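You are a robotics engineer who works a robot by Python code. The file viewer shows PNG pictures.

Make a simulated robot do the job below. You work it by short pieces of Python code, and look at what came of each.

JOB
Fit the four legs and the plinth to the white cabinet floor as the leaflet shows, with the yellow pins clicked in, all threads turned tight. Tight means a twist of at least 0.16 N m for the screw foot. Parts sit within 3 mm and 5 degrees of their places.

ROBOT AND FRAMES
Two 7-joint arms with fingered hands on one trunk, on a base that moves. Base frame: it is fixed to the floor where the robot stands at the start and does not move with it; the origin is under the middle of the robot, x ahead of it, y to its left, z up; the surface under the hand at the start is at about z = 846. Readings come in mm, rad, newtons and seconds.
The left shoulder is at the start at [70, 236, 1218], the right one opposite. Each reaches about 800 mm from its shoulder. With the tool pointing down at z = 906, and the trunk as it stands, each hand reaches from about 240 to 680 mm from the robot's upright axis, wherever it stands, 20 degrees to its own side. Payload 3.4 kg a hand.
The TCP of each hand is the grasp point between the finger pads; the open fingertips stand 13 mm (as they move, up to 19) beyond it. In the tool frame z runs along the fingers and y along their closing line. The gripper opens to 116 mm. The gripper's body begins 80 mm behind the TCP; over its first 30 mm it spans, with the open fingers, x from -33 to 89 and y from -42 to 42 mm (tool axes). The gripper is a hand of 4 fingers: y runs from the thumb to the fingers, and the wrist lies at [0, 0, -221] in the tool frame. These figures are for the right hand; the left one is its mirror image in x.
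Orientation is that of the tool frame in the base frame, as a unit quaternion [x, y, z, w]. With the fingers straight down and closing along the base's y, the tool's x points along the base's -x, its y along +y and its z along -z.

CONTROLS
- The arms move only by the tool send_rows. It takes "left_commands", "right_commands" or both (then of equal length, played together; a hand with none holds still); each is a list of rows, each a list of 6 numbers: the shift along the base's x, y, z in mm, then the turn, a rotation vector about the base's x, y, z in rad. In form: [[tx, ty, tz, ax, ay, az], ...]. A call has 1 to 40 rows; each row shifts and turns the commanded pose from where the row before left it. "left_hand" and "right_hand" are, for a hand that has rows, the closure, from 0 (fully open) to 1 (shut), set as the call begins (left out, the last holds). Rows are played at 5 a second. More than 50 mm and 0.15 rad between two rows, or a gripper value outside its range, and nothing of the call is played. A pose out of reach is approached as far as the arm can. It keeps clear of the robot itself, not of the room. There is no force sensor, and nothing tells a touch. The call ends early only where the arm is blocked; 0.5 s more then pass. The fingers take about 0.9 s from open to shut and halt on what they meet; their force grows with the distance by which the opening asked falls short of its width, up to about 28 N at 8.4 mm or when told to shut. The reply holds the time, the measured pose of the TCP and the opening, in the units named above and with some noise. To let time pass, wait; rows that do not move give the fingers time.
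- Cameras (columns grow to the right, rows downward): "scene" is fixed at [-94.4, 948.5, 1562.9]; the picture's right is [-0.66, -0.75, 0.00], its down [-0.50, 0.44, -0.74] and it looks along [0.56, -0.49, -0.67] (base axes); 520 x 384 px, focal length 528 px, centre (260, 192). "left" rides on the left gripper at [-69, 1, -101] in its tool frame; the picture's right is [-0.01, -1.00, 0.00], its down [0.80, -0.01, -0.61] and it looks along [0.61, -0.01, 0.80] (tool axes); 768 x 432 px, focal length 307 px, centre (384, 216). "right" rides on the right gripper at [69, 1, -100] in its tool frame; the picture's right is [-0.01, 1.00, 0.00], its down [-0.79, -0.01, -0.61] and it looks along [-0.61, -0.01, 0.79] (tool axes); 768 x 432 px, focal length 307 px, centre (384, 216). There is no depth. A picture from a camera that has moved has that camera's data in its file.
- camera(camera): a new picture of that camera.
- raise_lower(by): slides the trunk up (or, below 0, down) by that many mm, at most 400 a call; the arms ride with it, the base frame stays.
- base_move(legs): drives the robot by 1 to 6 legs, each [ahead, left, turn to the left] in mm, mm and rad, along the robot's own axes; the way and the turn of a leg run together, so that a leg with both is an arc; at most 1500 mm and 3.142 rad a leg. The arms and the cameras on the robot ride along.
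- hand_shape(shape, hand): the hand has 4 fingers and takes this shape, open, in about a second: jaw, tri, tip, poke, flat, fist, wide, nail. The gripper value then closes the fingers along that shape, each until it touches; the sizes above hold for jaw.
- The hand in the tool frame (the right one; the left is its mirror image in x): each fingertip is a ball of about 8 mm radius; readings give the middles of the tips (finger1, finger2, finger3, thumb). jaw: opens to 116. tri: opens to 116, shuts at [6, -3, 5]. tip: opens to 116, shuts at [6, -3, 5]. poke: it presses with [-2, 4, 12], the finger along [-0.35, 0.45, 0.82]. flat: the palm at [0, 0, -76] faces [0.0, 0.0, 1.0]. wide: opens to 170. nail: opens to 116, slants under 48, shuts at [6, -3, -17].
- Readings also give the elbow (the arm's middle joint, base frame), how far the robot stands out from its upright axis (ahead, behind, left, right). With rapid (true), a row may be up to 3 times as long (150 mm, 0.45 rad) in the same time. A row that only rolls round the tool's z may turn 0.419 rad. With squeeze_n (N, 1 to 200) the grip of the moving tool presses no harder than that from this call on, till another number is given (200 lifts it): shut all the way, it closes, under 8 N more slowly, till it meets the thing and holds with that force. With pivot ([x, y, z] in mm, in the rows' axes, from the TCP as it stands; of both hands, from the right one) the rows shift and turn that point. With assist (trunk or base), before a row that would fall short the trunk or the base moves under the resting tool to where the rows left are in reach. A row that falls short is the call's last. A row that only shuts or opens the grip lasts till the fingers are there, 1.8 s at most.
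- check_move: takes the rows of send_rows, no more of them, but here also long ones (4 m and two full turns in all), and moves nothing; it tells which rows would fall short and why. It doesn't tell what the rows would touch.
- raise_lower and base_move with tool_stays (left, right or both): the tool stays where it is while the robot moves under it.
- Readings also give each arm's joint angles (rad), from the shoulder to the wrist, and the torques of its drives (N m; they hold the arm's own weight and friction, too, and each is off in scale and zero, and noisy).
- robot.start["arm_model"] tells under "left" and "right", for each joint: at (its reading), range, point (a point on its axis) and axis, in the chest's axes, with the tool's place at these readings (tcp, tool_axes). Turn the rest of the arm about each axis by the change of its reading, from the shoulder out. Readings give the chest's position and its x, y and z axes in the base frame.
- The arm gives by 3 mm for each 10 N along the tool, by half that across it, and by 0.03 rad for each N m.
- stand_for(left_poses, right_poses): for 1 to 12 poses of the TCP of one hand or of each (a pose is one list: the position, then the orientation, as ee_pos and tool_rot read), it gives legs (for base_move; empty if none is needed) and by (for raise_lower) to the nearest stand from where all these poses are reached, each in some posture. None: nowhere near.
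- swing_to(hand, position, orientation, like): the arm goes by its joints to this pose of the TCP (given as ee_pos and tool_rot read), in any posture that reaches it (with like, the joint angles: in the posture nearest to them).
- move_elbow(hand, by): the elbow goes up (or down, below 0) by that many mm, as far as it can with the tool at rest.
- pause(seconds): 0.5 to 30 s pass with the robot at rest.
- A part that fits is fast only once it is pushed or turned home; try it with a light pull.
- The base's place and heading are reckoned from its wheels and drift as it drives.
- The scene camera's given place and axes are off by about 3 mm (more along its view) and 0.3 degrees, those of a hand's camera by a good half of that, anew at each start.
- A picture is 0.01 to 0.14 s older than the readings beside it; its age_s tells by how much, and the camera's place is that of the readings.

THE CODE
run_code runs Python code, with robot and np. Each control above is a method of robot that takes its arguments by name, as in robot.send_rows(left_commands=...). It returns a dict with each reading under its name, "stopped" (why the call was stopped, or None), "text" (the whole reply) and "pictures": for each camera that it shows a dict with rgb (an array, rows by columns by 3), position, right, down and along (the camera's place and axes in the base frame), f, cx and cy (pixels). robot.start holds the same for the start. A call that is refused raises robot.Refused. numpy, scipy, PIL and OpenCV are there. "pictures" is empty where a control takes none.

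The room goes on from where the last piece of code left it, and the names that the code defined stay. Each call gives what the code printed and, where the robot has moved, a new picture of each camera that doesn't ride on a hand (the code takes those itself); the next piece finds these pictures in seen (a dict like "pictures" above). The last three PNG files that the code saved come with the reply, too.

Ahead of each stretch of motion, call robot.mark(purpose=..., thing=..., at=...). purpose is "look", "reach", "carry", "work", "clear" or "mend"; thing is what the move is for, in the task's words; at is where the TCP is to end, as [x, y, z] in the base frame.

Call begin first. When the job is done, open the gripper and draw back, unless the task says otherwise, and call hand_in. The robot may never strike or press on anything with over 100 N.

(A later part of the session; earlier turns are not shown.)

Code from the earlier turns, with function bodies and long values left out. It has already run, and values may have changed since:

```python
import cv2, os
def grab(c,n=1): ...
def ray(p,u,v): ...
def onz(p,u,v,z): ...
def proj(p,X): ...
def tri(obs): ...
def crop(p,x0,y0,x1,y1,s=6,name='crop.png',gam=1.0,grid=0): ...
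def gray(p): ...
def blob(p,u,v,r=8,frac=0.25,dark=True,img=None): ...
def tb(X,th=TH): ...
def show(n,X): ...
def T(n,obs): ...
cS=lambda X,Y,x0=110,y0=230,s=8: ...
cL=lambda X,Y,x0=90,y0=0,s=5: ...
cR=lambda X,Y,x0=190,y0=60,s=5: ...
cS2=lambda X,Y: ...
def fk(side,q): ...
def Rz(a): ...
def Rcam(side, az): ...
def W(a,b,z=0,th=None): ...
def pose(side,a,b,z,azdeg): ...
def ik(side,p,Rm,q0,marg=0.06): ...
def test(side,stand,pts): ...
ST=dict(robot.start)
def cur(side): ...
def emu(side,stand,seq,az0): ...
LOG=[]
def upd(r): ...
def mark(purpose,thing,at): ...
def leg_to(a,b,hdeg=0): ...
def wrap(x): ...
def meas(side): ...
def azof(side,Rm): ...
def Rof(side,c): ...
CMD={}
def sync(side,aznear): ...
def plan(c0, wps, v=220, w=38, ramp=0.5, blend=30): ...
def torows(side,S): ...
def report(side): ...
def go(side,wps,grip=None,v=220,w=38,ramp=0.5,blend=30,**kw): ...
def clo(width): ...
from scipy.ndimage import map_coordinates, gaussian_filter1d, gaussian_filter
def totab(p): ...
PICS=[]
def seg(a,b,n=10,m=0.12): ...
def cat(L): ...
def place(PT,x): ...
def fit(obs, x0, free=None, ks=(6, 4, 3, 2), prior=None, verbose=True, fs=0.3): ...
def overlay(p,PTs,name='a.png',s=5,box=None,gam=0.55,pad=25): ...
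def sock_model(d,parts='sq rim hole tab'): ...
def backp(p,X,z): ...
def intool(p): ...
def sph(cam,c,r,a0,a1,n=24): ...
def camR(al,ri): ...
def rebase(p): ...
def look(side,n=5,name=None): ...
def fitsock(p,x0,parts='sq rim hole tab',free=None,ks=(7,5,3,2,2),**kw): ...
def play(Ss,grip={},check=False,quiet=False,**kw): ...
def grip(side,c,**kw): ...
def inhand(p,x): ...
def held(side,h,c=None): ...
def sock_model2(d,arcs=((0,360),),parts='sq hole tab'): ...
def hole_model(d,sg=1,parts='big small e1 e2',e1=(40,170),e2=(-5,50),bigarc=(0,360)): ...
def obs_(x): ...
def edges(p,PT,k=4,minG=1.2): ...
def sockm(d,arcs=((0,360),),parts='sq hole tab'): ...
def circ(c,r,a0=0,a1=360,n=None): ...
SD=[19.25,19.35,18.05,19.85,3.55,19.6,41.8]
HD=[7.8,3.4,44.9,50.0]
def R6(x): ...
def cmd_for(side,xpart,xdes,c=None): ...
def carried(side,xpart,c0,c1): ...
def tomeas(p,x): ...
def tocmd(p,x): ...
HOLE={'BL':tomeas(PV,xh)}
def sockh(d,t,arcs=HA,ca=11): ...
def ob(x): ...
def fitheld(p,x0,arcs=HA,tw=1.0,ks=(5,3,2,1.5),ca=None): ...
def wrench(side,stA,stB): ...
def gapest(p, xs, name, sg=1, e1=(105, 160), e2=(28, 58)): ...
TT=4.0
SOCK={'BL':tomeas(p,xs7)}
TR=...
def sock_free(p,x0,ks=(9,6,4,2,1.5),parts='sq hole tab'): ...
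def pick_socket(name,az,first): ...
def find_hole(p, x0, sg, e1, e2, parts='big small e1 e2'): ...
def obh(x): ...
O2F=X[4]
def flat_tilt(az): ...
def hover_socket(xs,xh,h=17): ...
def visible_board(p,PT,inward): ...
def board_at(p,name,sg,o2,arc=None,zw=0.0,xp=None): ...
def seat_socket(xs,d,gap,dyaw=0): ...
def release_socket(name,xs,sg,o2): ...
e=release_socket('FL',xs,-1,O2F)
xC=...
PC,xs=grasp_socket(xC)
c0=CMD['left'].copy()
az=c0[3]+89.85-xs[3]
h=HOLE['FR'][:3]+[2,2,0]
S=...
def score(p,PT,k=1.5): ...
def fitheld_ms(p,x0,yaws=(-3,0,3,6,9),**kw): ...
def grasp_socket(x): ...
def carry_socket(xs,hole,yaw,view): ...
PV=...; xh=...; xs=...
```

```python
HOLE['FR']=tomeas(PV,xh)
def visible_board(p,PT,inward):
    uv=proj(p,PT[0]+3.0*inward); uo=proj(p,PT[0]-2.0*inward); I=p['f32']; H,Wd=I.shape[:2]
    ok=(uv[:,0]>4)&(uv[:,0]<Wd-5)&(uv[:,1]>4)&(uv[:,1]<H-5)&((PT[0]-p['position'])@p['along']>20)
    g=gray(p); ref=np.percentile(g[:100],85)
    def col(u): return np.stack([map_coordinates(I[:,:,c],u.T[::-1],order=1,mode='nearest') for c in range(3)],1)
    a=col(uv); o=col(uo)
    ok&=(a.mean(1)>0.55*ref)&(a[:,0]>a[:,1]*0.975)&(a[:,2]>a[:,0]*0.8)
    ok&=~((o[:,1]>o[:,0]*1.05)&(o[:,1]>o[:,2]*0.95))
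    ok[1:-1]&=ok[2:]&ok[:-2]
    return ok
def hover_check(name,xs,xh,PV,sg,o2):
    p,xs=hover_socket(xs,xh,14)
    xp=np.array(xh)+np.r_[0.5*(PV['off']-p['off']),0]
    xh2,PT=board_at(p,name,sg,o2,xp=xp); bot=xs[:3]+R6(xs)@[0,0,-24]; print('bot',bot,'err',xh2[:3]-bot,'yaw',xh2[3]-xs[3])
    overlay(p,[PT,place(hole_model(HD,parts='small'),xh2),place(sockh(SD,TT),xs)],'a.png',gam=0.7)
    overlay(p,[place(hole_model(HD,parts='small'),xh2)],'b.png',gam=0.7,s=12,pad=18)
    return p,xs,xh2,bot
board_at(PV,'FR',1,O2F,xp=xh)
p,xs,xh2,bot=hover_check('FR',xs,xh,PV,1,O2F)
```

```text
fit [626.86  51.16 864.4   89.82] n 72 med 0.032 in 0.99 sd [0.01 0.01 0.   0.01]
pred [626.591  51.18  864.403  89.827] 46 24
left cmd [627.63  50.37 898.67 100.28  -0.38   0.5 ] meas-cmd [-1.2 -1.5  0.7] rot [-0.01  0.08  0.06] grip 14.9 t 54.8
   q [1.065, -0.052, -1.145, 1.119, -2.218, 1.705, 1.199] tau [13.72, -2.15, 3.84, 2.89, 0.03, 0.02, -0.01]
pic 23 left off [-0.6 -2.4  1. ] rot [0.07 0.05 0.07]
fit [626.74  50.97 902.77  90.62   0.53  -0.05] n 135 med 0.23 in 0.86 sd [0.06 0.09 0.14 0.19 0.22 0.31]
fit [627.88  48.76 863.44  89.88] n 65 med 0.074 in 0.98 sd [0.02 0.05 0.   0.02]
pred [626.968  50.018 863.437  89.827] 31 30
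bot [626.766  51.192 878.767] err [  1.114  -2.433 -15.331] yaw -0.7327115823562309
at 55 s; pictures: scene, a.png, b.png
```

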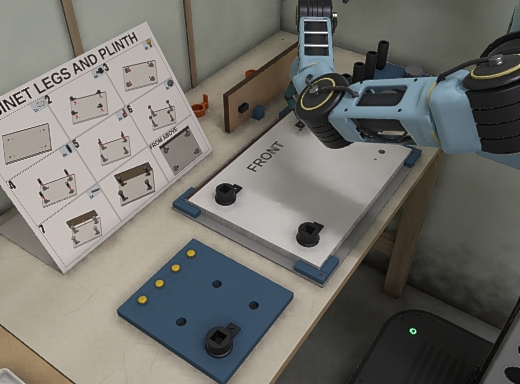

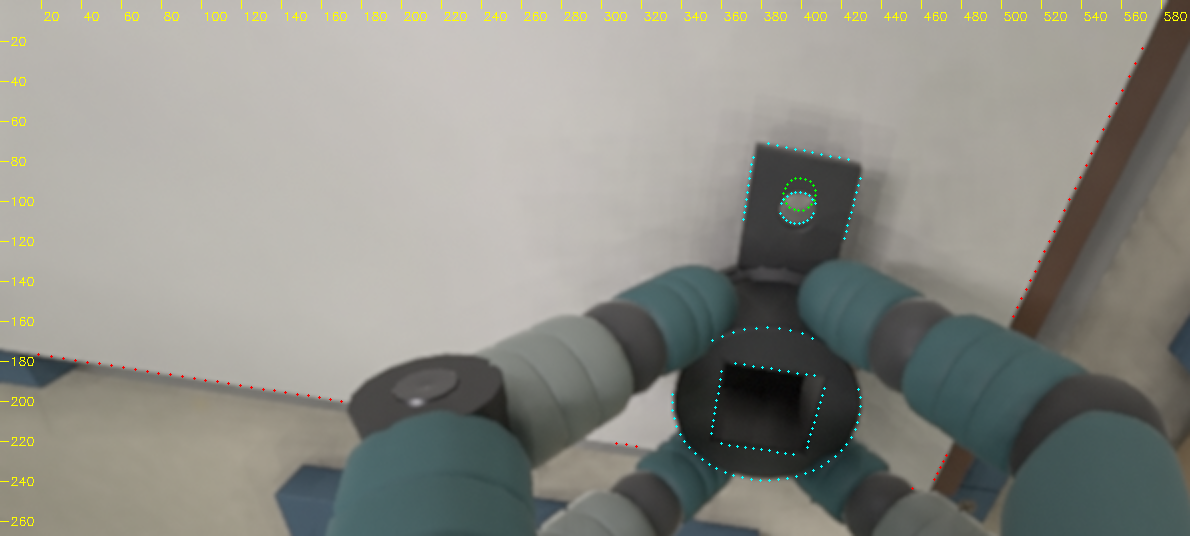

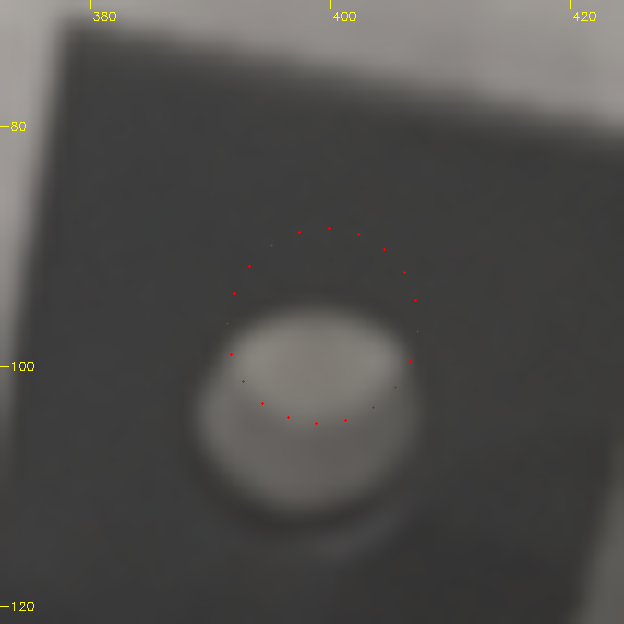

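```python
def seat_socket(xs,d,gap,dyaw=0):
    c0=CMD['left'].copy(); f0=LOG[-1]
    c1=c0+[d[0],d[1],-1.0,dyaw,0,0]
    mark('carry','leg socket',W(c1[0],c1[1],c0[2]-gap))
    go('left',[dict(c=c1,r=0.5,v=10),c1+[0,0,1.0-gap-2.0,0,0,0]],v=16,ramp=0.3)
    print('F',wrench('left',f0,LOG[-1]))
    p=look('left'); x=fitheld(p,carried('left',xs,c0,CMD['left'])+[0,0,0.5,0,0,0],tw=2)
    return p,x
def seat_check(p,xs,name,sg,o2):
    bot=xs[:3]+R6(xs)@[0,0,-24]
    xh3,PT=board_at(p,name,sg,o2,zw=0.01,xp=np.r_[bot,HOLE[name][3]]); print('bot',bot,'gap',bot[2]-xh3[2],'yaw err',xs[3]-xh3[3])
    overlay(p,[place(sockh(SD,TT),xs)],'a.png',s=5,gam=0.6); return bot[2]-xh3[2],xs[3]-xh3[3]
p,xs=seat_socket(xs,(0.95,-2.3),15.3,-0.6)
g,e=seat_check(p,xs,'FR',1,O2F)
```

```text
left cmd [628.58  48.07 881.37  99.68  -0.38   0.5 ] meas-cmd [-1.6 -1.   2.9] rot [ 0.07 -0.    0.25] grip 16.1 t 57.1
   q [1.052, -0.066, -1.162, 1.077, -2.227, 1.665, 1.178] tau [9.91, -1.91, 2.11, 2.03, 0.28, -0.09, 0.01]
F [-0.844 -1.226 -7.914]
pic 24 left off [-0.2 -2.8  2.6] rot [0.05 0.05 0.22]
fit [627.65  48.67 885.98  89.48   0.41  -0.19] n 133 med 0.24 in 0.81 sd [0.06 0.07 0.12 0.22 0.19 0.34]
fit [627.71  48.84 861.05  89.91] n 59 med 0.048 in 1.0 sd [0.36 0.6  0.64 0.01]
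pred [627.726  48.842 861.985  89.827] 31 24
bot [627.726  48.842 861.985] gap 0.9377104166263734 yaw err -0.43462345336509145
at 57 s; pictures: scene, a.png
```

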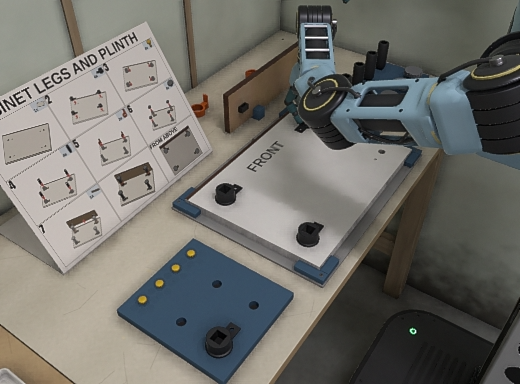

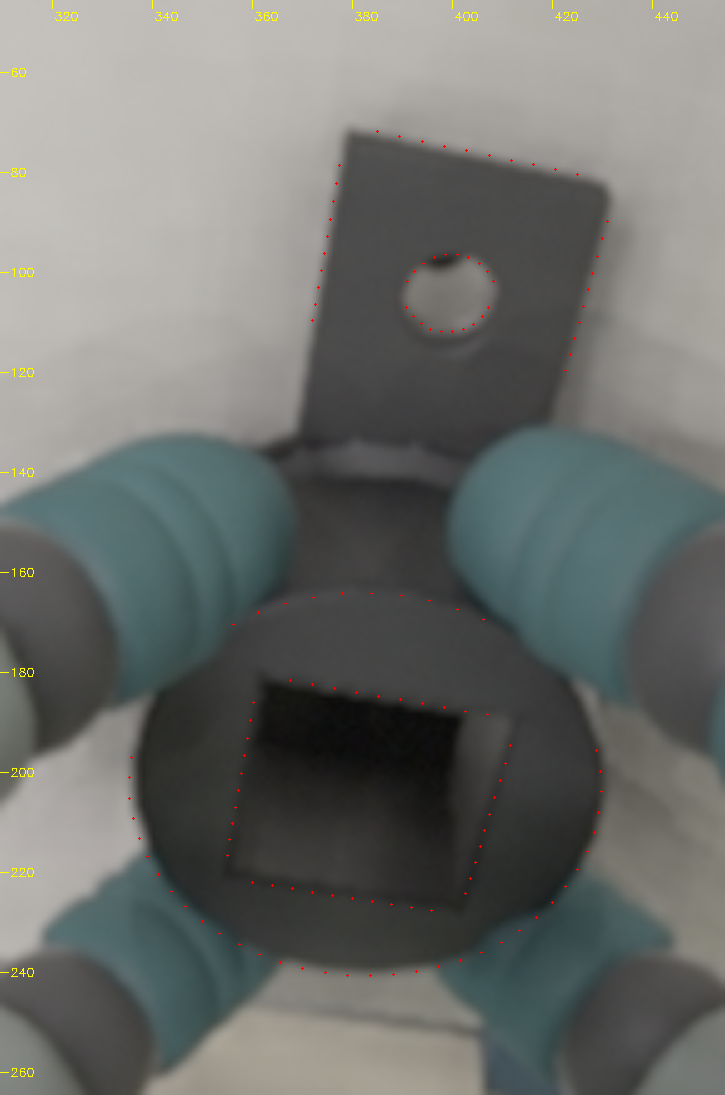

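```python
e=release_socket('FR',xs,1,O2F)
if abs(e)<1.3:
    OFF=np.array([-3,-2,0]); c=CMD['left']; t=TR['D'][:3]-OFF
    mark('reach','leg socket',W(t[0],t[1],877))
    go('left',[dict(c=[c[0],c[1],925],v=120,r=20),dict(c=[t[0],t[1],925,-70,0,0],r=18),[t[0],t[1],903]],w=41)
    p=look('left'); xD=sock_free(p,tocmd(p,TR['D'])); overlay(p,[place(sockm(SD),xD)],'a.png',s=4,pad=60)
```

```text
pic 25 left off [-1.5 -1.9 -0.4] rot [0.22 0.03 0.21]
fit [627.97  49.59 889.64  89.86  -2.38  -0.44] n 136 med 0.292 in 0.79 sd [0.05 0.1  0.2  0.3  0.22 0.45]
fit [628.14  48.59 864.09  89.66] n 50 med 0.066 in 1.0 sd [0.5  0.83 0.86 0.01]
pred [628.157  48.594 865.657  89.827] 27 19
bot [628.157  48.594 865.657] yaw err 0.19539804957975093
left cmd [443.7 617.3 903.  -70.    0.    0. ] meas-cmd [-2.  -0.1 -2.1] rot [-0.09  0.08  0.05] grip 46.2 t 64.8
   q [0.728, 1.885, -1.213, 1.925, -1.496, 1.065, -2.719] tau [3.24, 6.99, 5.17, -0.61, 0.0, 0.03, 0.05]
pic 26 left off [-1.7  0.3 -2.4] rot [-0.06  0.02  0.06]
fit [444.44 614.84 883.54 -90.1 ] n 142 med 0.27 in 0.81 sd [0.06 0.09 0.21 0.13]
at 65 s; pictures: scene, b.png, a.png
```

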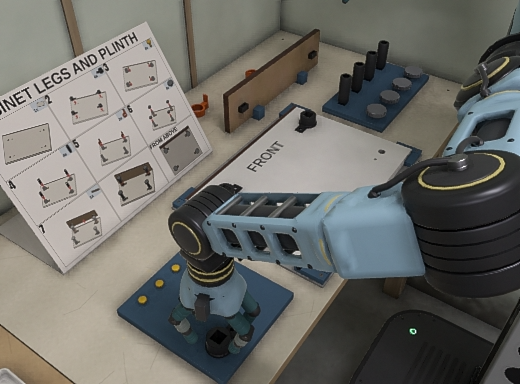

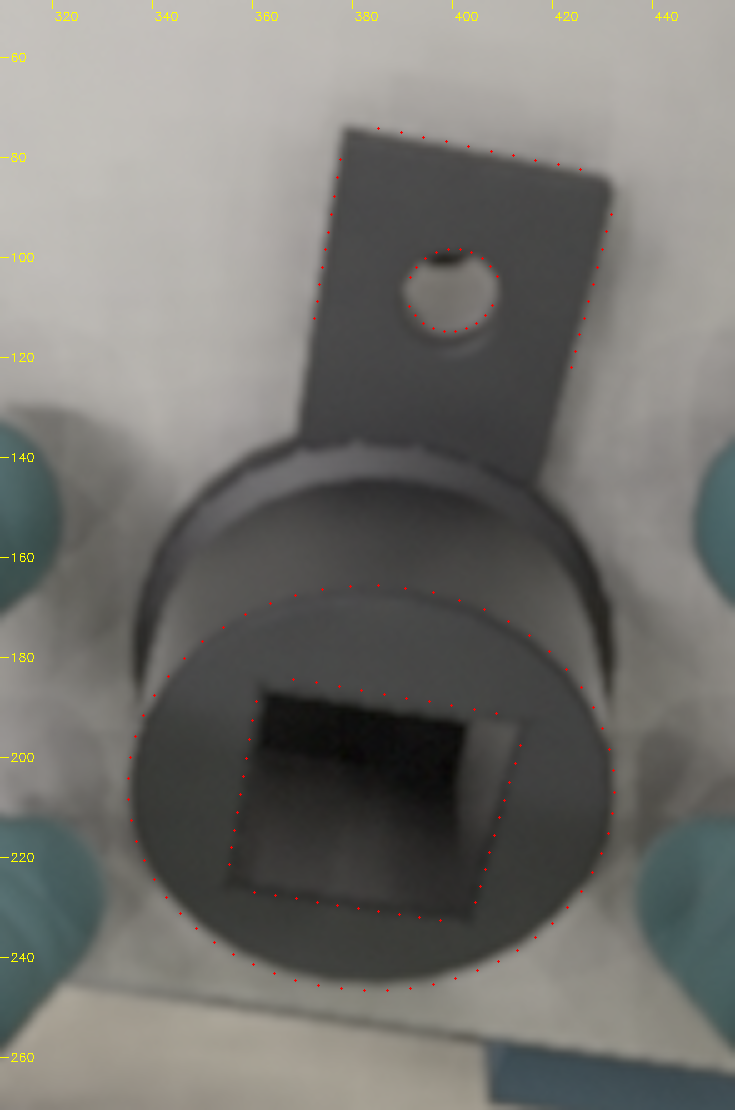

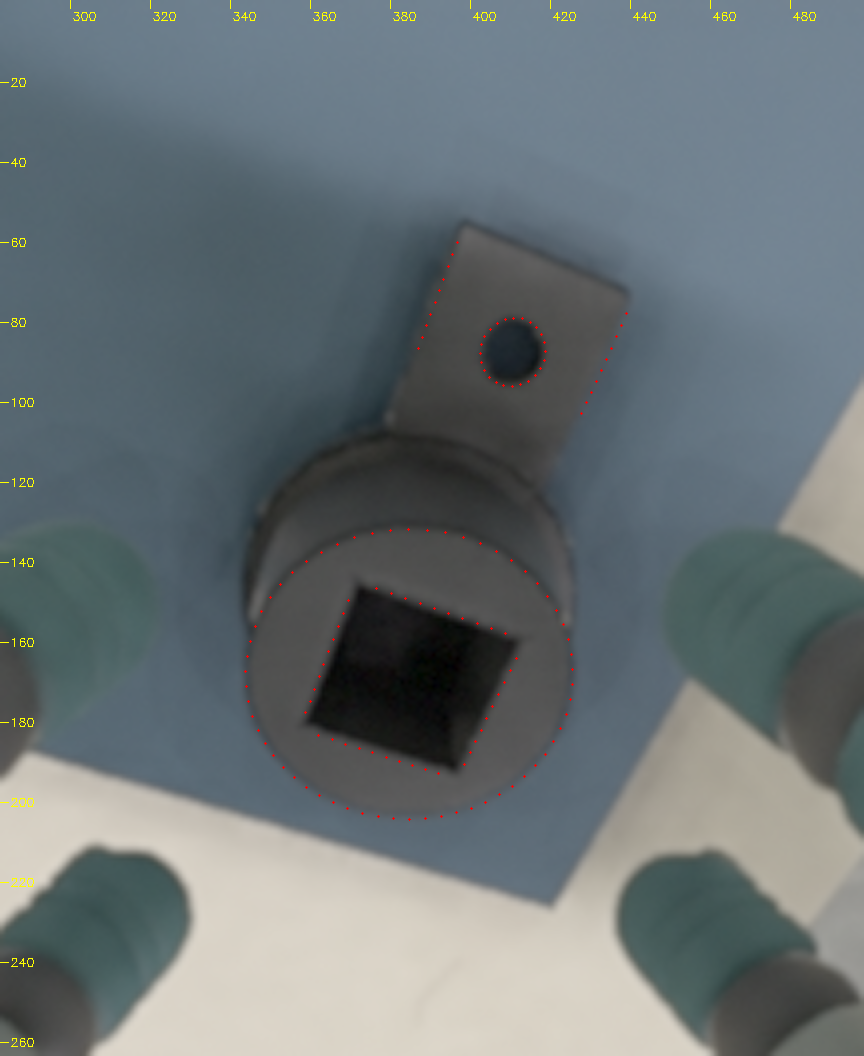

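```python
PD,xs=grasp_socket(xD+[0,0.7,-1.0,0])
h=HOLE['BR'][:3]+[1.5,2.5,0]
c0=CMD['left'].copy(); az=c0[3]+89.85-xs[3]
S=plan(c0,[dict(c=[c0[0],c0[1],c0[2]+17],v=50,r=3),dict(c=[c0[0],c0[1],932],r=22),[h[0]+19,h[1]-22,925,az,0,0],[h[0]+19,h[1]-22,914,az,0,0]],w=41)
r=play({'left':S},check=True)
```

```text
left cmd [444.06 615.72 878.54 -70.     0.     0.  ] meas-cmd [-1.6 -1.4 -1.5] rot [-0.09  0.08  0.05] grip 11.3 t 68.0
   q [0.698, 1.84, -1.239, 1.904, -1.534, 1.014, -2.695] tau [4.05, 8.04, 4.82, -0.54, 0.09, -0.03, 0.01]
pic 27 left off [-1.2 -2.  -1.7] rot [-0.05  0.06  0.05]
held [443.71 617.49 882.33 -90.93  -2.08  -0.55] score 0.59
inhand [ -1.782   0.282   3.795 -20.931]
27 rows: every row is in reach
left fingertips at the last pose, as now bent (base frame): [[421.0, 146.0, 911.0], [437.0, 111.0, 909.0], [465.0, 131.0, 909.0], [435.0, 156.0, 911.0]]
at 68 s; pictures: scene, a.png
```

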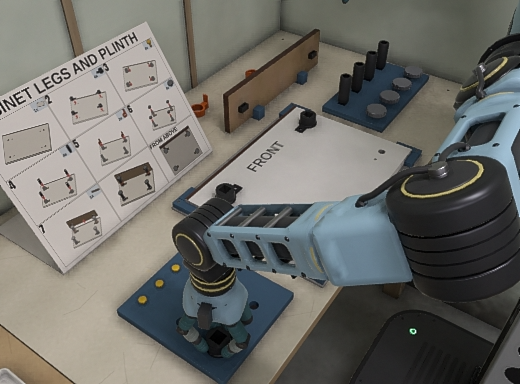

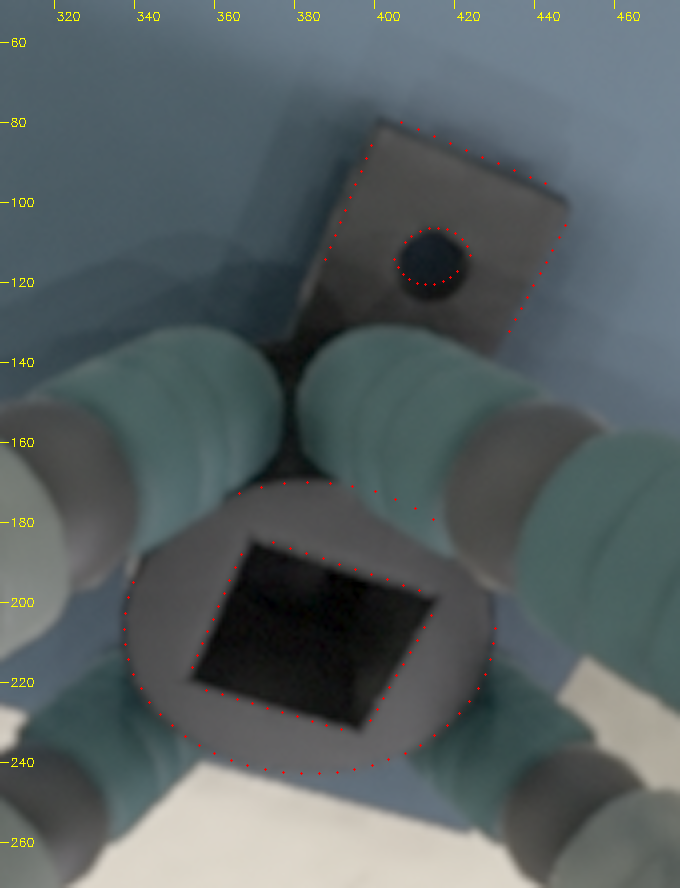

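```python
HA=((-5,35),(95,290))
def fitheld(p,x0,arcs=None,tw=1.0,ks=(5,3,2,1.5),ca=None):
    x0=np.r_[x0,0,0][:6]; t0=x0[4:6].copy(); arcs=HA if arcs is None else arcs
    if ca is None: ca=np.degrees(wrap(np.radians(p['cmd'][3]-x0[3])))
    return fit(lambda x:[(p,place(sockh(SD,TT,arcs,ca),x))],x0,ks=ks,prior=lambda x:tw*0.5*(x[4:6]-t0))
p,xs=carry_socket(xs,h,89.85,(19,-22)); PV=p; print(ST['left_fingertips'],inhand(p,xs))
xh,PT=find_hole(p,tocmd(p,HOLE['BR']),-1,(60,150),(25,65),parts='big small')
print(tomeas(p,xh)); overlay(p,[PT,place(sockh(SD,TT,HA,21),xs)],'a.png',gam=0.7)
```

```text
left cmd [461.66  27.45 914.   110.78   0.     0.  ] meas-cmd [-1.6 -0.   0.1] rot [ 0.25 -0.07  0.29] grip 11.1 t 74.6
   q [1.101, 0.073, -1.442, 1.772, -2.019, 1.745, 1.998] tau [10.26, -1.91, 5.03, 2.37, 0.02, 0.08, 0.04]
pic 28 left off [-0.2 -1.4 -0.7] rot [ 0.22 -0.01  0.36]
held [462.98  26.76 918.02  92.46   0.46   2.  ] score 0.72
[[-18.9, 8.6, 1.5], [18.5, 16.5, 2.2], [19.4, -16.5, 4.4], [-20.2, -5.4, 2.1]] [ -1.116  -0.992   4.018 -18.318]
fit [442.09  48.5  864.04  89.99] n 60 med 0.049 in 1.0 sd [0.01 0.01 0.05 0.02]
[441.9    47.154 863.324  89.991]
at 75 s; pictures: scene, b.png, a.png
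```

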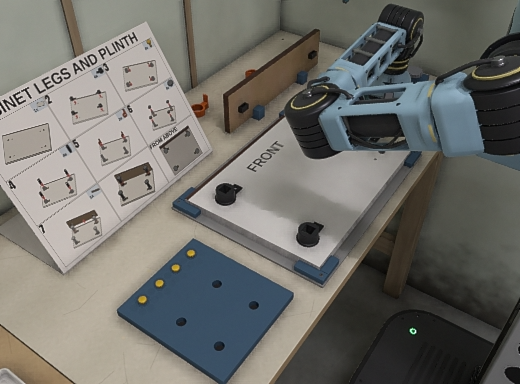

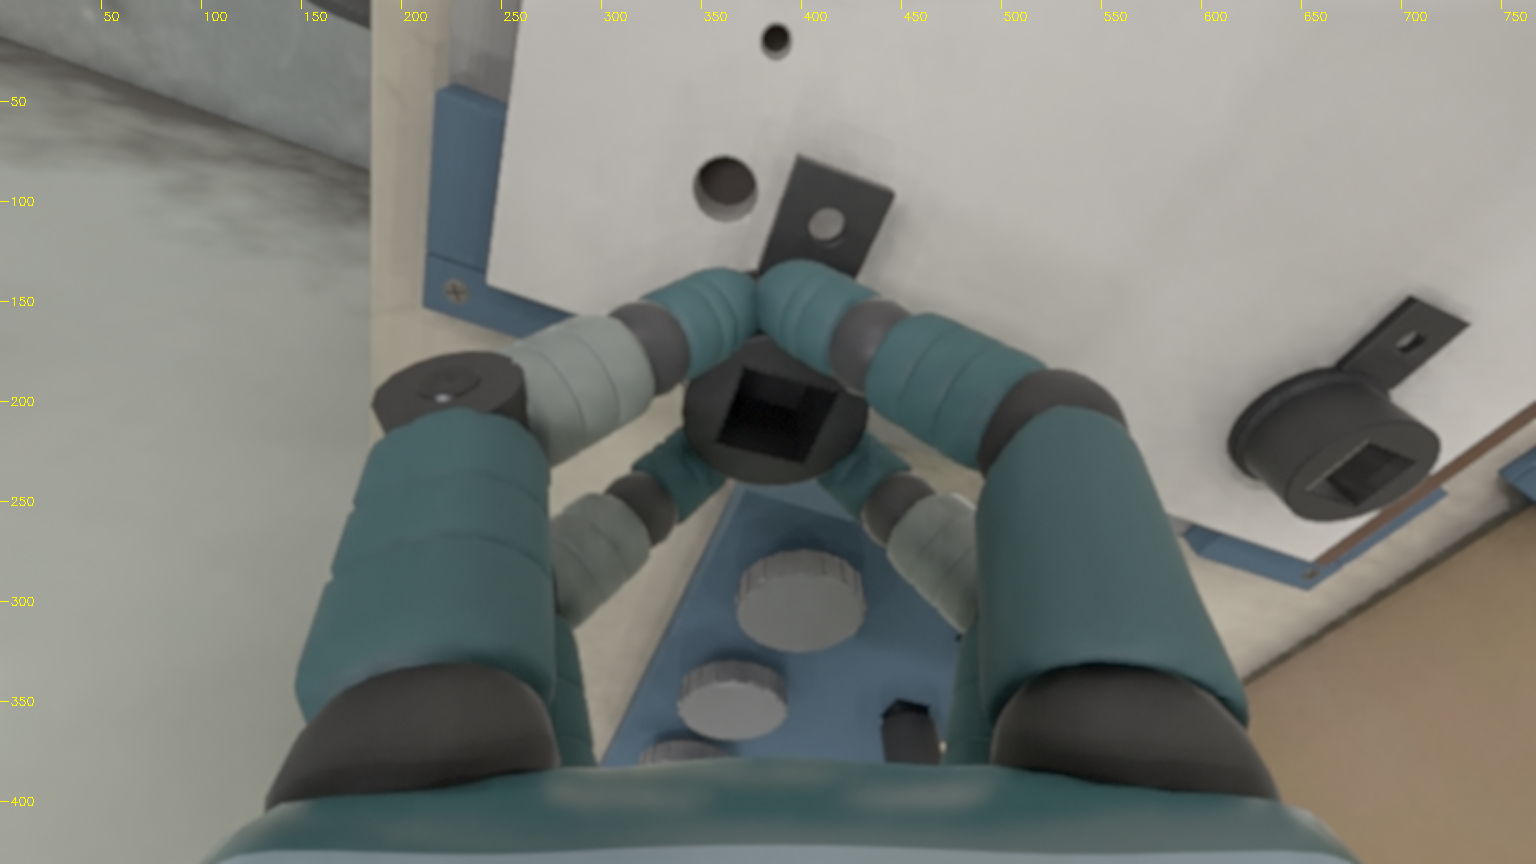

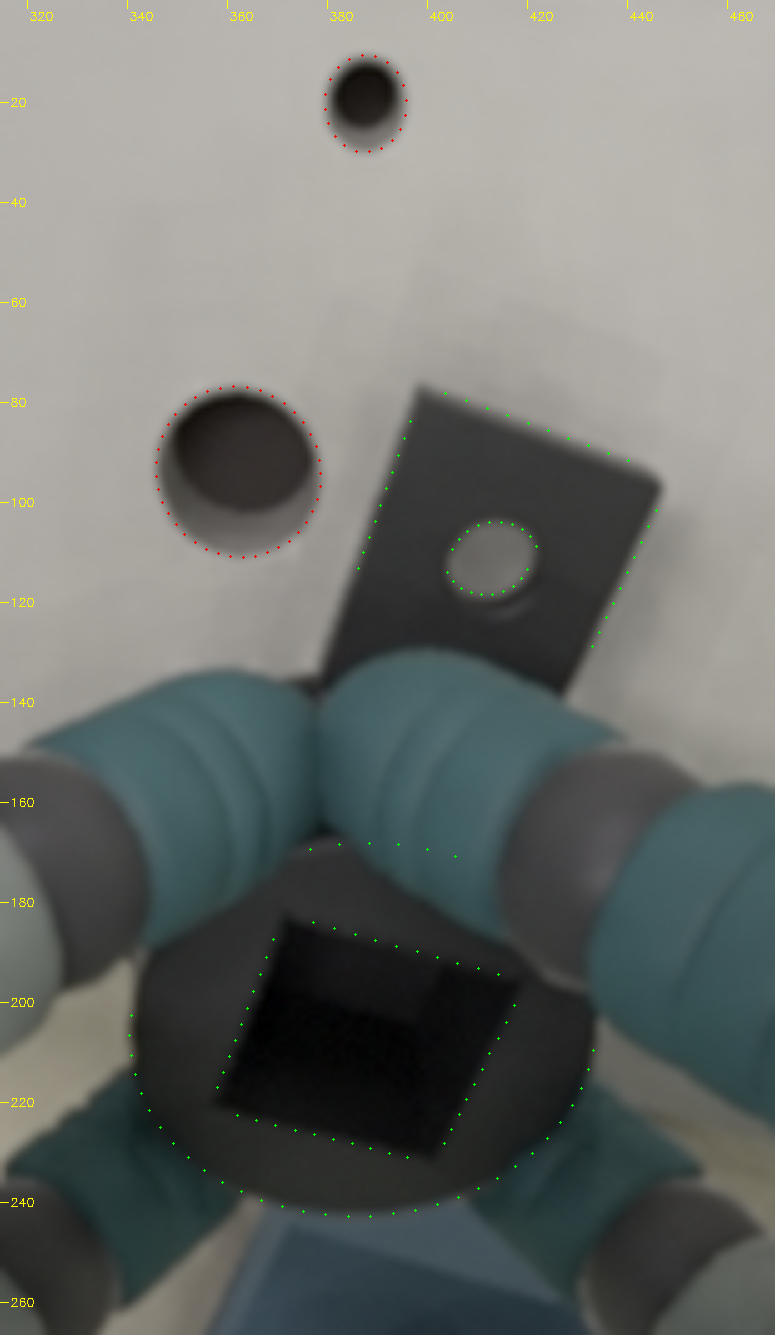

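```python
HOLE['BR']=tomeas(PV,xh); HA=((110,290),)
xs=fitheld(PV,xs,ks=(2,1.5),tw=0.5)
p,xs,xh2,bot=hover_check('BR',xs,xh,PV,-1,50.0)
```

```text
fit [462.99  26.78 918.03  92.37   0.37   2.12] n 117 med 0.146 in 0.85 sd [0.03 0.05 0.07 0.15 0.15 0.21]
left cmd [441.32  49.03 897.99 108.39   0.02  -0.97] meas-cmd [-1.2 -1.  -1.9] rot [-0.08  0.24  0.48] grip 11.1 t 76.1
   q [1.066, 0.159, -1.492, 1.901, -2.065, 1.721, 2.016] tau [9.96, -1.64, 4.77, 2.44, -0.03, -0.04, 0.01]
pic 29 left off [-0.7 -1.7 -0.9] rot [-0.06  0.26  0.48]
fit [442.32  48.36 902.33  90.21   0.32   1.04] n 117 med 0.194 in 0.74 sd [0.05 0.06 0.09 0.17 0.16 0.26]
fit [442.24  47.15 864.15  89.86] n 37 med 0.065 in 1.0 sd [0.01 0.05 0.   0.02]
pred [442.322  48.666 864.145  89.991] 10 23
bot [441.884  48.496 878.337] err [  0.353  -1.35  -14.191] yaw -0.3526055895613638
at 76 s; pictures: scene, a.png, b.png
```

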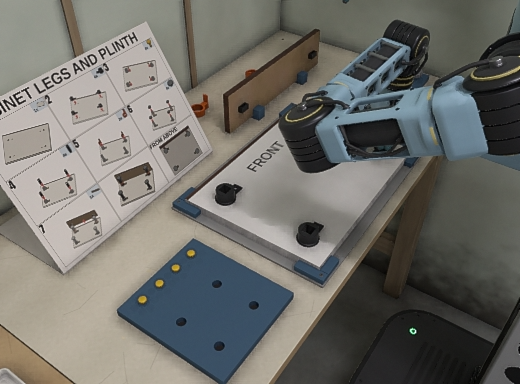

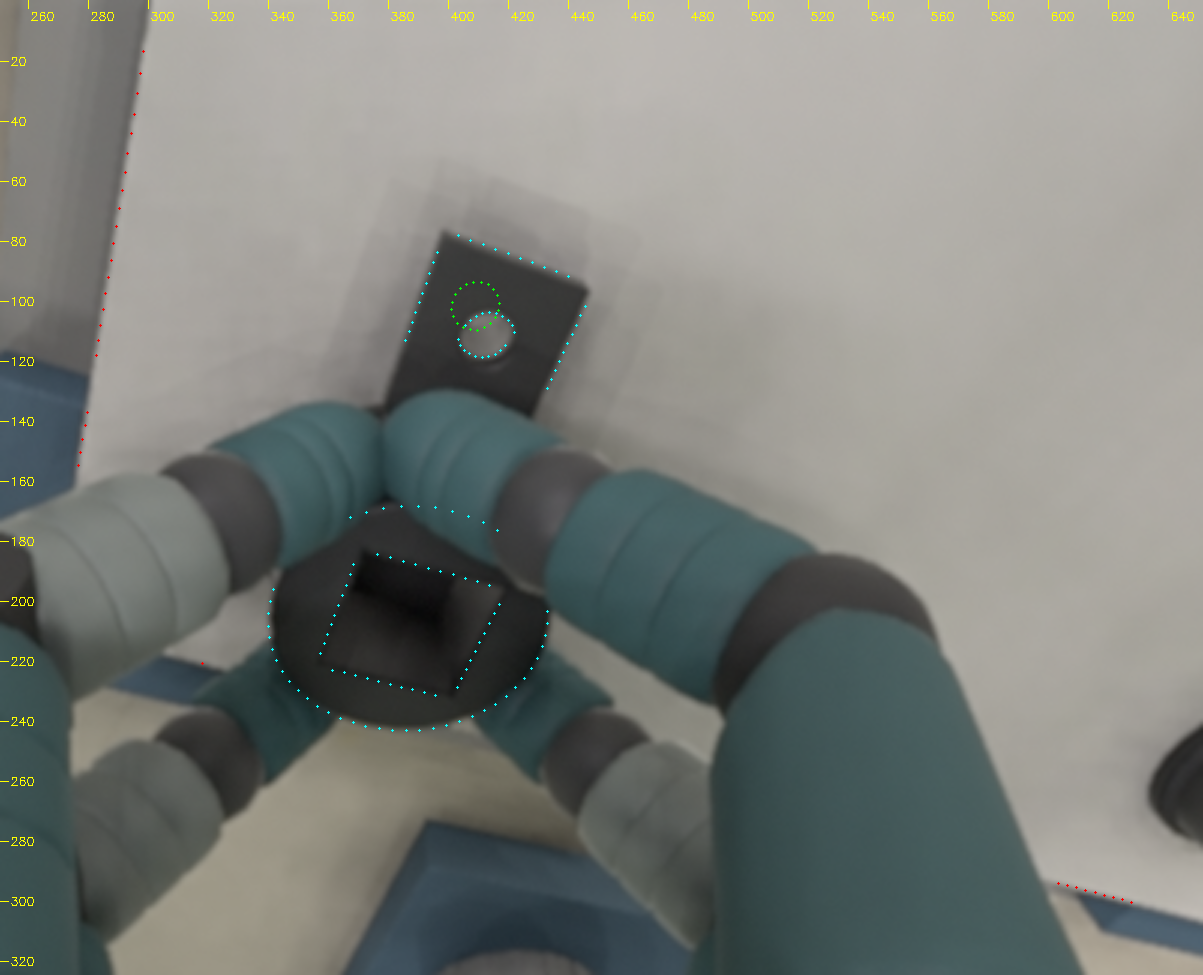

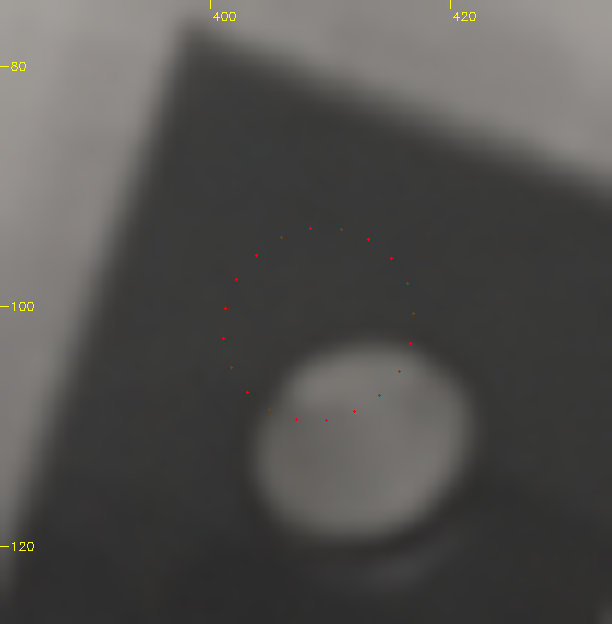

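```python
p,xs=seat_socket(xs,(0.55,-1.0),14.0,-0.2)
g,e=seat_check(p,xs,'BR',-1,50.0)
```

```text
left cmd [441.87  48.03 881.99 108.19   0.02  -0.97] meas-cmd [-1.8 -0.3  1.6] rot [0.01 0.16 0.06] grip 11.2 t 77.7
   q [1.052, 0.155, -1.515, 1.876, -2.086, 1.693, 1.997] tau [8.66, -1.74, 3.95, 1.06, -0.27, -0.7, 0.0]
F [ 1.107 -3.18  -6.654]
pic 30 left off [-1.1 -0.9  2.2] rot [-0.   0.2  0.1]
fit [442.6   47.63 887.01  89.71   0.57  -0.24] n 118 med 0.313 in 0.72 sd [0.1  0.11 0.15 0.36 0.29 0.58]
fit [442.88  47.84 862.16  89.75] n 41 med 0.052 in 1.0 sd [0.17 0.75 0.82 0.01]
pred [442.7    47.87  863.009  89.991] 14 23
bot [442.7    47.87  863.009] gap 0.8508039839125559 yaw err -0.03359229913684203
at 78 s; pictures: scene, a.png
```

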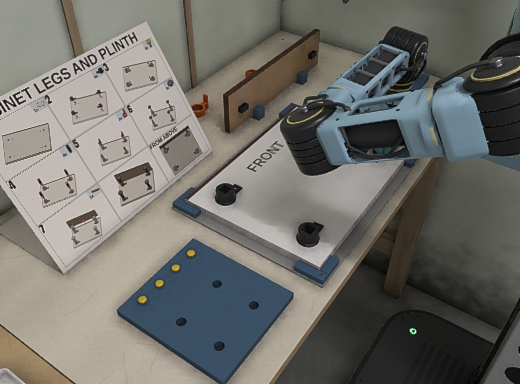

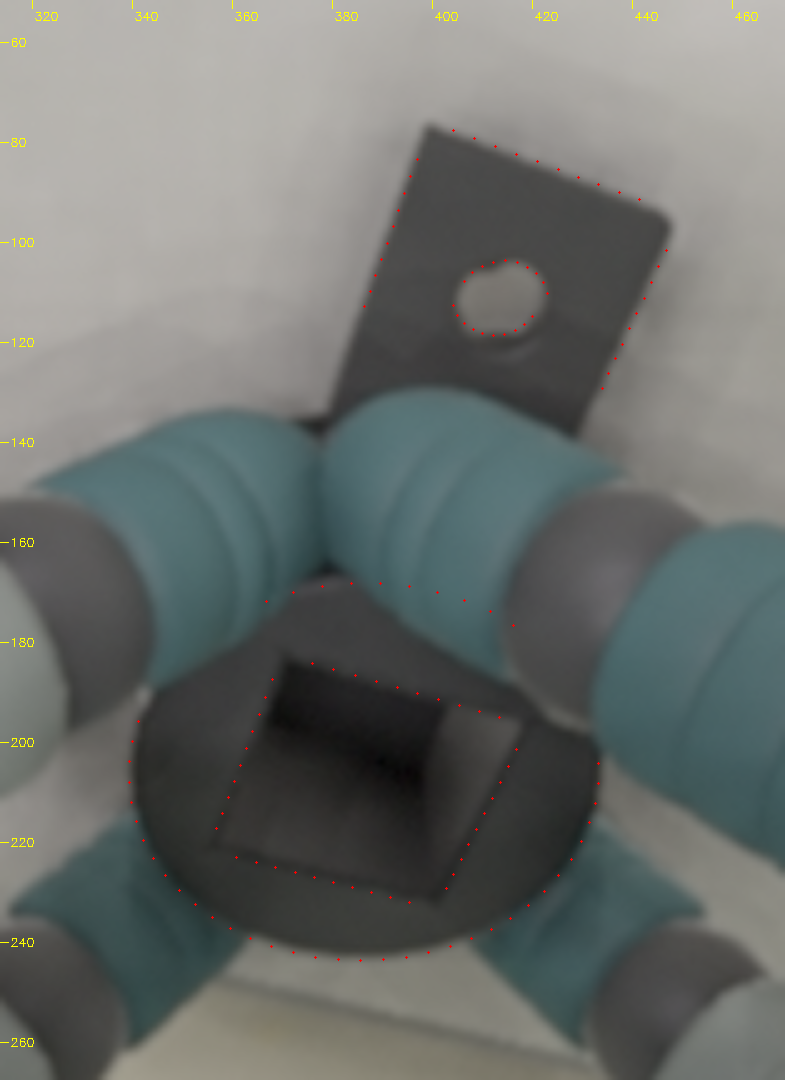

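```python
e=release_socket('BR',xs,-1,50.0)
# pins seen from several earlier pictures
def yellow(p):
    I=p['f32']; return (I[:,:,0]+I[:,:,1])/2-I[:,:,2]
for i in [0,6,16,17,14,20]:
    q=PICS[i]; m=(yellow(q)>45).astype(np.uint8); n,lab,st,ce=cv2.connectedComponentsWithStats(m)
    print(i,[(np.round(ce[k],1),st[k,4],np.round(onz(q,*ce[k],866)+q['off'],1)[:2]) for k in range(1,n) if st[k,4]>60])
crop(PICS[6],80,230,170,340,s=10,name='a.png',gam=0.7)
crop(PICS[17],330,300,430,390,s=10,name='c.png',gam=0.7)
```

```text
pic 31 left off [-0.5 -2.8 -0.4] rot [0.03 0.25 0.05]
fit [441.95  48.89 889.58  89.74   0.56  -0.69] n 144 med 0.254 in 0.78 sd [0.07 0.07 0.1  0.23 0.16 0.39]
fit [442.03  49.18 864.9   89.71] n 46 med 0.055 in 1.0 sd [0.19 0.79 0.85 0.01]
pred [442.241  49.127 865.579  89.991] 24 18
bot [442.241  49.127 865.579] yaw err 0.031550377825894316
0 [(array([86. , 65.9]), np.int32(645), array([589.4, 539.8])), (array([100.2, 136.9]), np.int32(456), array([589.3, 578.9])), (array([110.8, 191.6]), np.int32(333), array([589.4, 618.1])), (array([ 44.4, 343. ]), np.int32(7308), array([678.5, 841.4])), (array([328.1, 354.5]), np.int32(2536), array([410.3, 763.8])), (array([123.6, 394.3]), np.int32(97), array([620. , 941.9]))]
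6 [(array([109.8, 255.9]), np.int32(265), array([589.2, 498.3])), (array([126.1, 292.6]), np.int32(199), array([589.3, 537.7])), (array([139.4, 322.5]), np.int32(155), array([589.3, 577. ])), (array([ 91.8, 401.2]), np.int32(1911), array([680.4, 750.5]))]
16 [(array([410.3, 299.6]), np.int32(146), array([593.7, 496.3])), (array([396.4, 327.5]), np.int32(114), array([593.7, 535.5])), (array([385. , 350.6]), np.int32(98), array([593.7, 574.3])), (array([375.2, 370.4]), np.int32(76), array([593.7, 613.5]))]
17 [(array([385.7, 332.2]), np.int32(137), array([593.6, 496.3])), (array([374.5, 357.5]), np.int32(113), array([593.6, 535.2]))]
14 [(array([225.6,  47.7]), np.int32(927), array([591.7, 501.6])), (array([223.3, 137. ]), np.int32(567), array([591.8, 541. ])), (array([ 92.7, 359. ]), np.int32(3923), array([694.4, 788.6])), (array([335.1, 367.5]), np.int32(826), array([491.9, 736.9]))]
20 [(array([231.6,  27.4]), np.int32(1022), array([591.1, 581.1])), (array([228.5, 122.6]), np.int32(612), array([591.2, 620.5])), (array([ 77.9, 319.8]), np.int32(10151), array([694.2, 814.9])), (array([404.2, 338.5]), np.int32(4459), array([451.5, 761.1])), (array([328.1, 377.7]), np.int32(103), array([495.6, 845.2]))]
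at 79 s; pictures: scene, b.png, a.png, c.png
```

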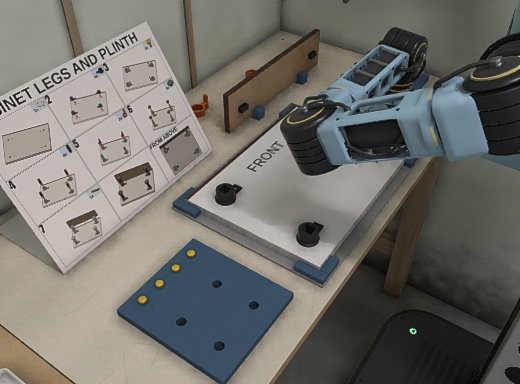

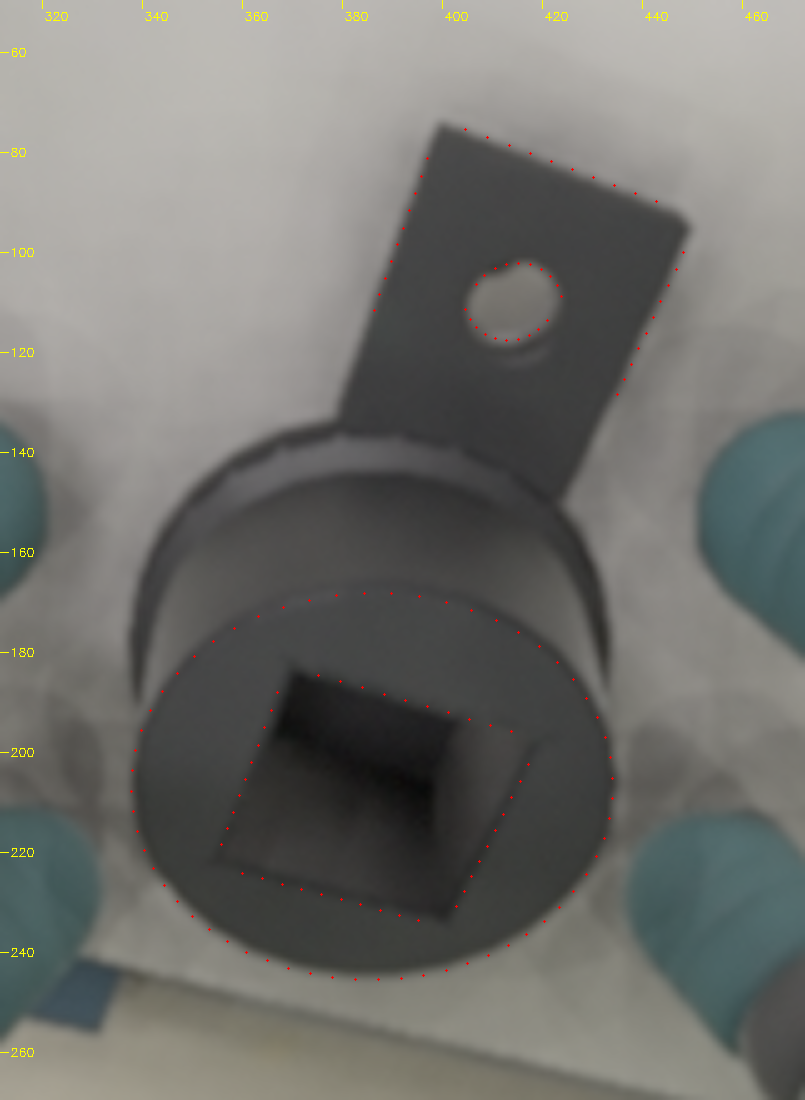

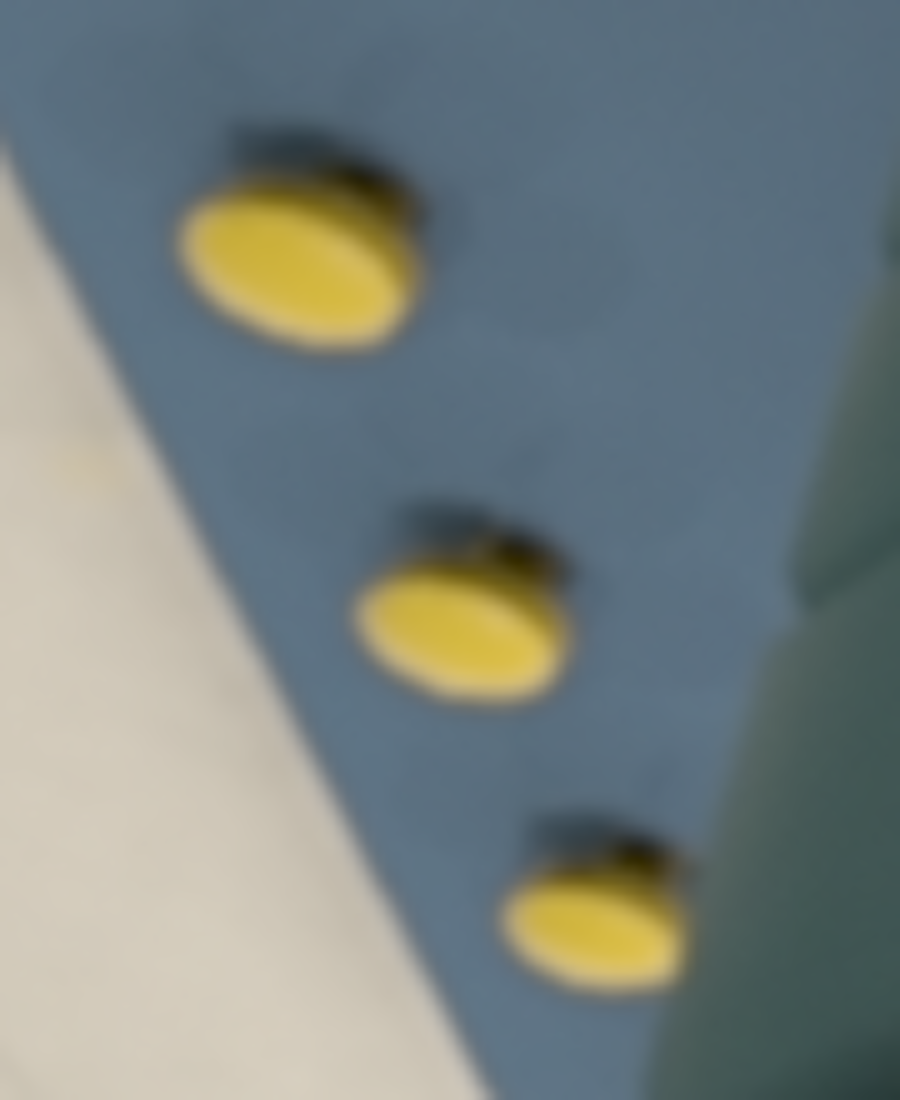

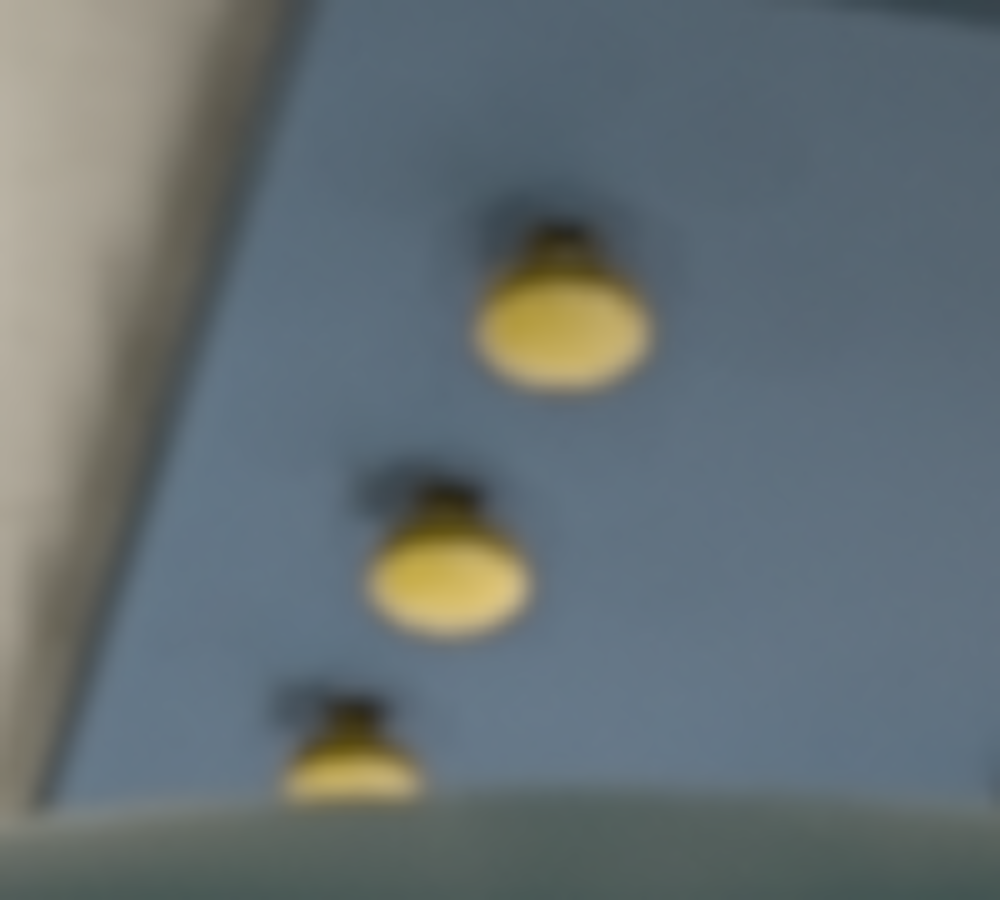

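```python
PIN=[np.array([592.2,502.3+40.3*i,864.5]) for i in range(4)]
def tcp_for(side,pt,az,off):
    return np.array(pt)-Rcam(side,np.radians(az))@np.array(off,float)
PINCH=np.array([-6,-3,5.])
t=tcp_for('left',PIN[0]-[-2,-1.5,-0.5],90,PINCH); c=CMD['left']
mark('reach','yellow pin',W(*t))
go('left',[dict(c=[c[0],c[1],925],v=120,r=20),dict(c=[t[0],t[1],925,90,0,0],r=18),[t[0],t[1],902]],w=41)
r=upd(robot.hand_shape(shape='tip',hand='left')); print(ST['left_fingertips'],ST['left_grip_width'])
p=look('left',name='a.png')
```

```text
left cmd [591.2 497.8 902.   90.    0.    0. ] meas-cmd [-2.3  0.6 -1.7] rot [-0.14  0.18  0.13] grip 46.8 t 82.4
   q [1.093, 1.272, -1.29, 1.686, -1.726, 1.41, 0.414] tau [9.1, 4.04, 5.54, 0.75, -0.07, -0.06, 0.05]
[[-19.1, 65.3, 4.5], [18.4, 65.7, 5.5], [18.9, -64.3, 4.7], [-19.0, -64.6, 4.4]] 115.8
pic 32 left off [-1.4 -0.8 -1.4] rot [-0.07  0.24  0.17]
at 83 s; pictures: scene, a.png
```

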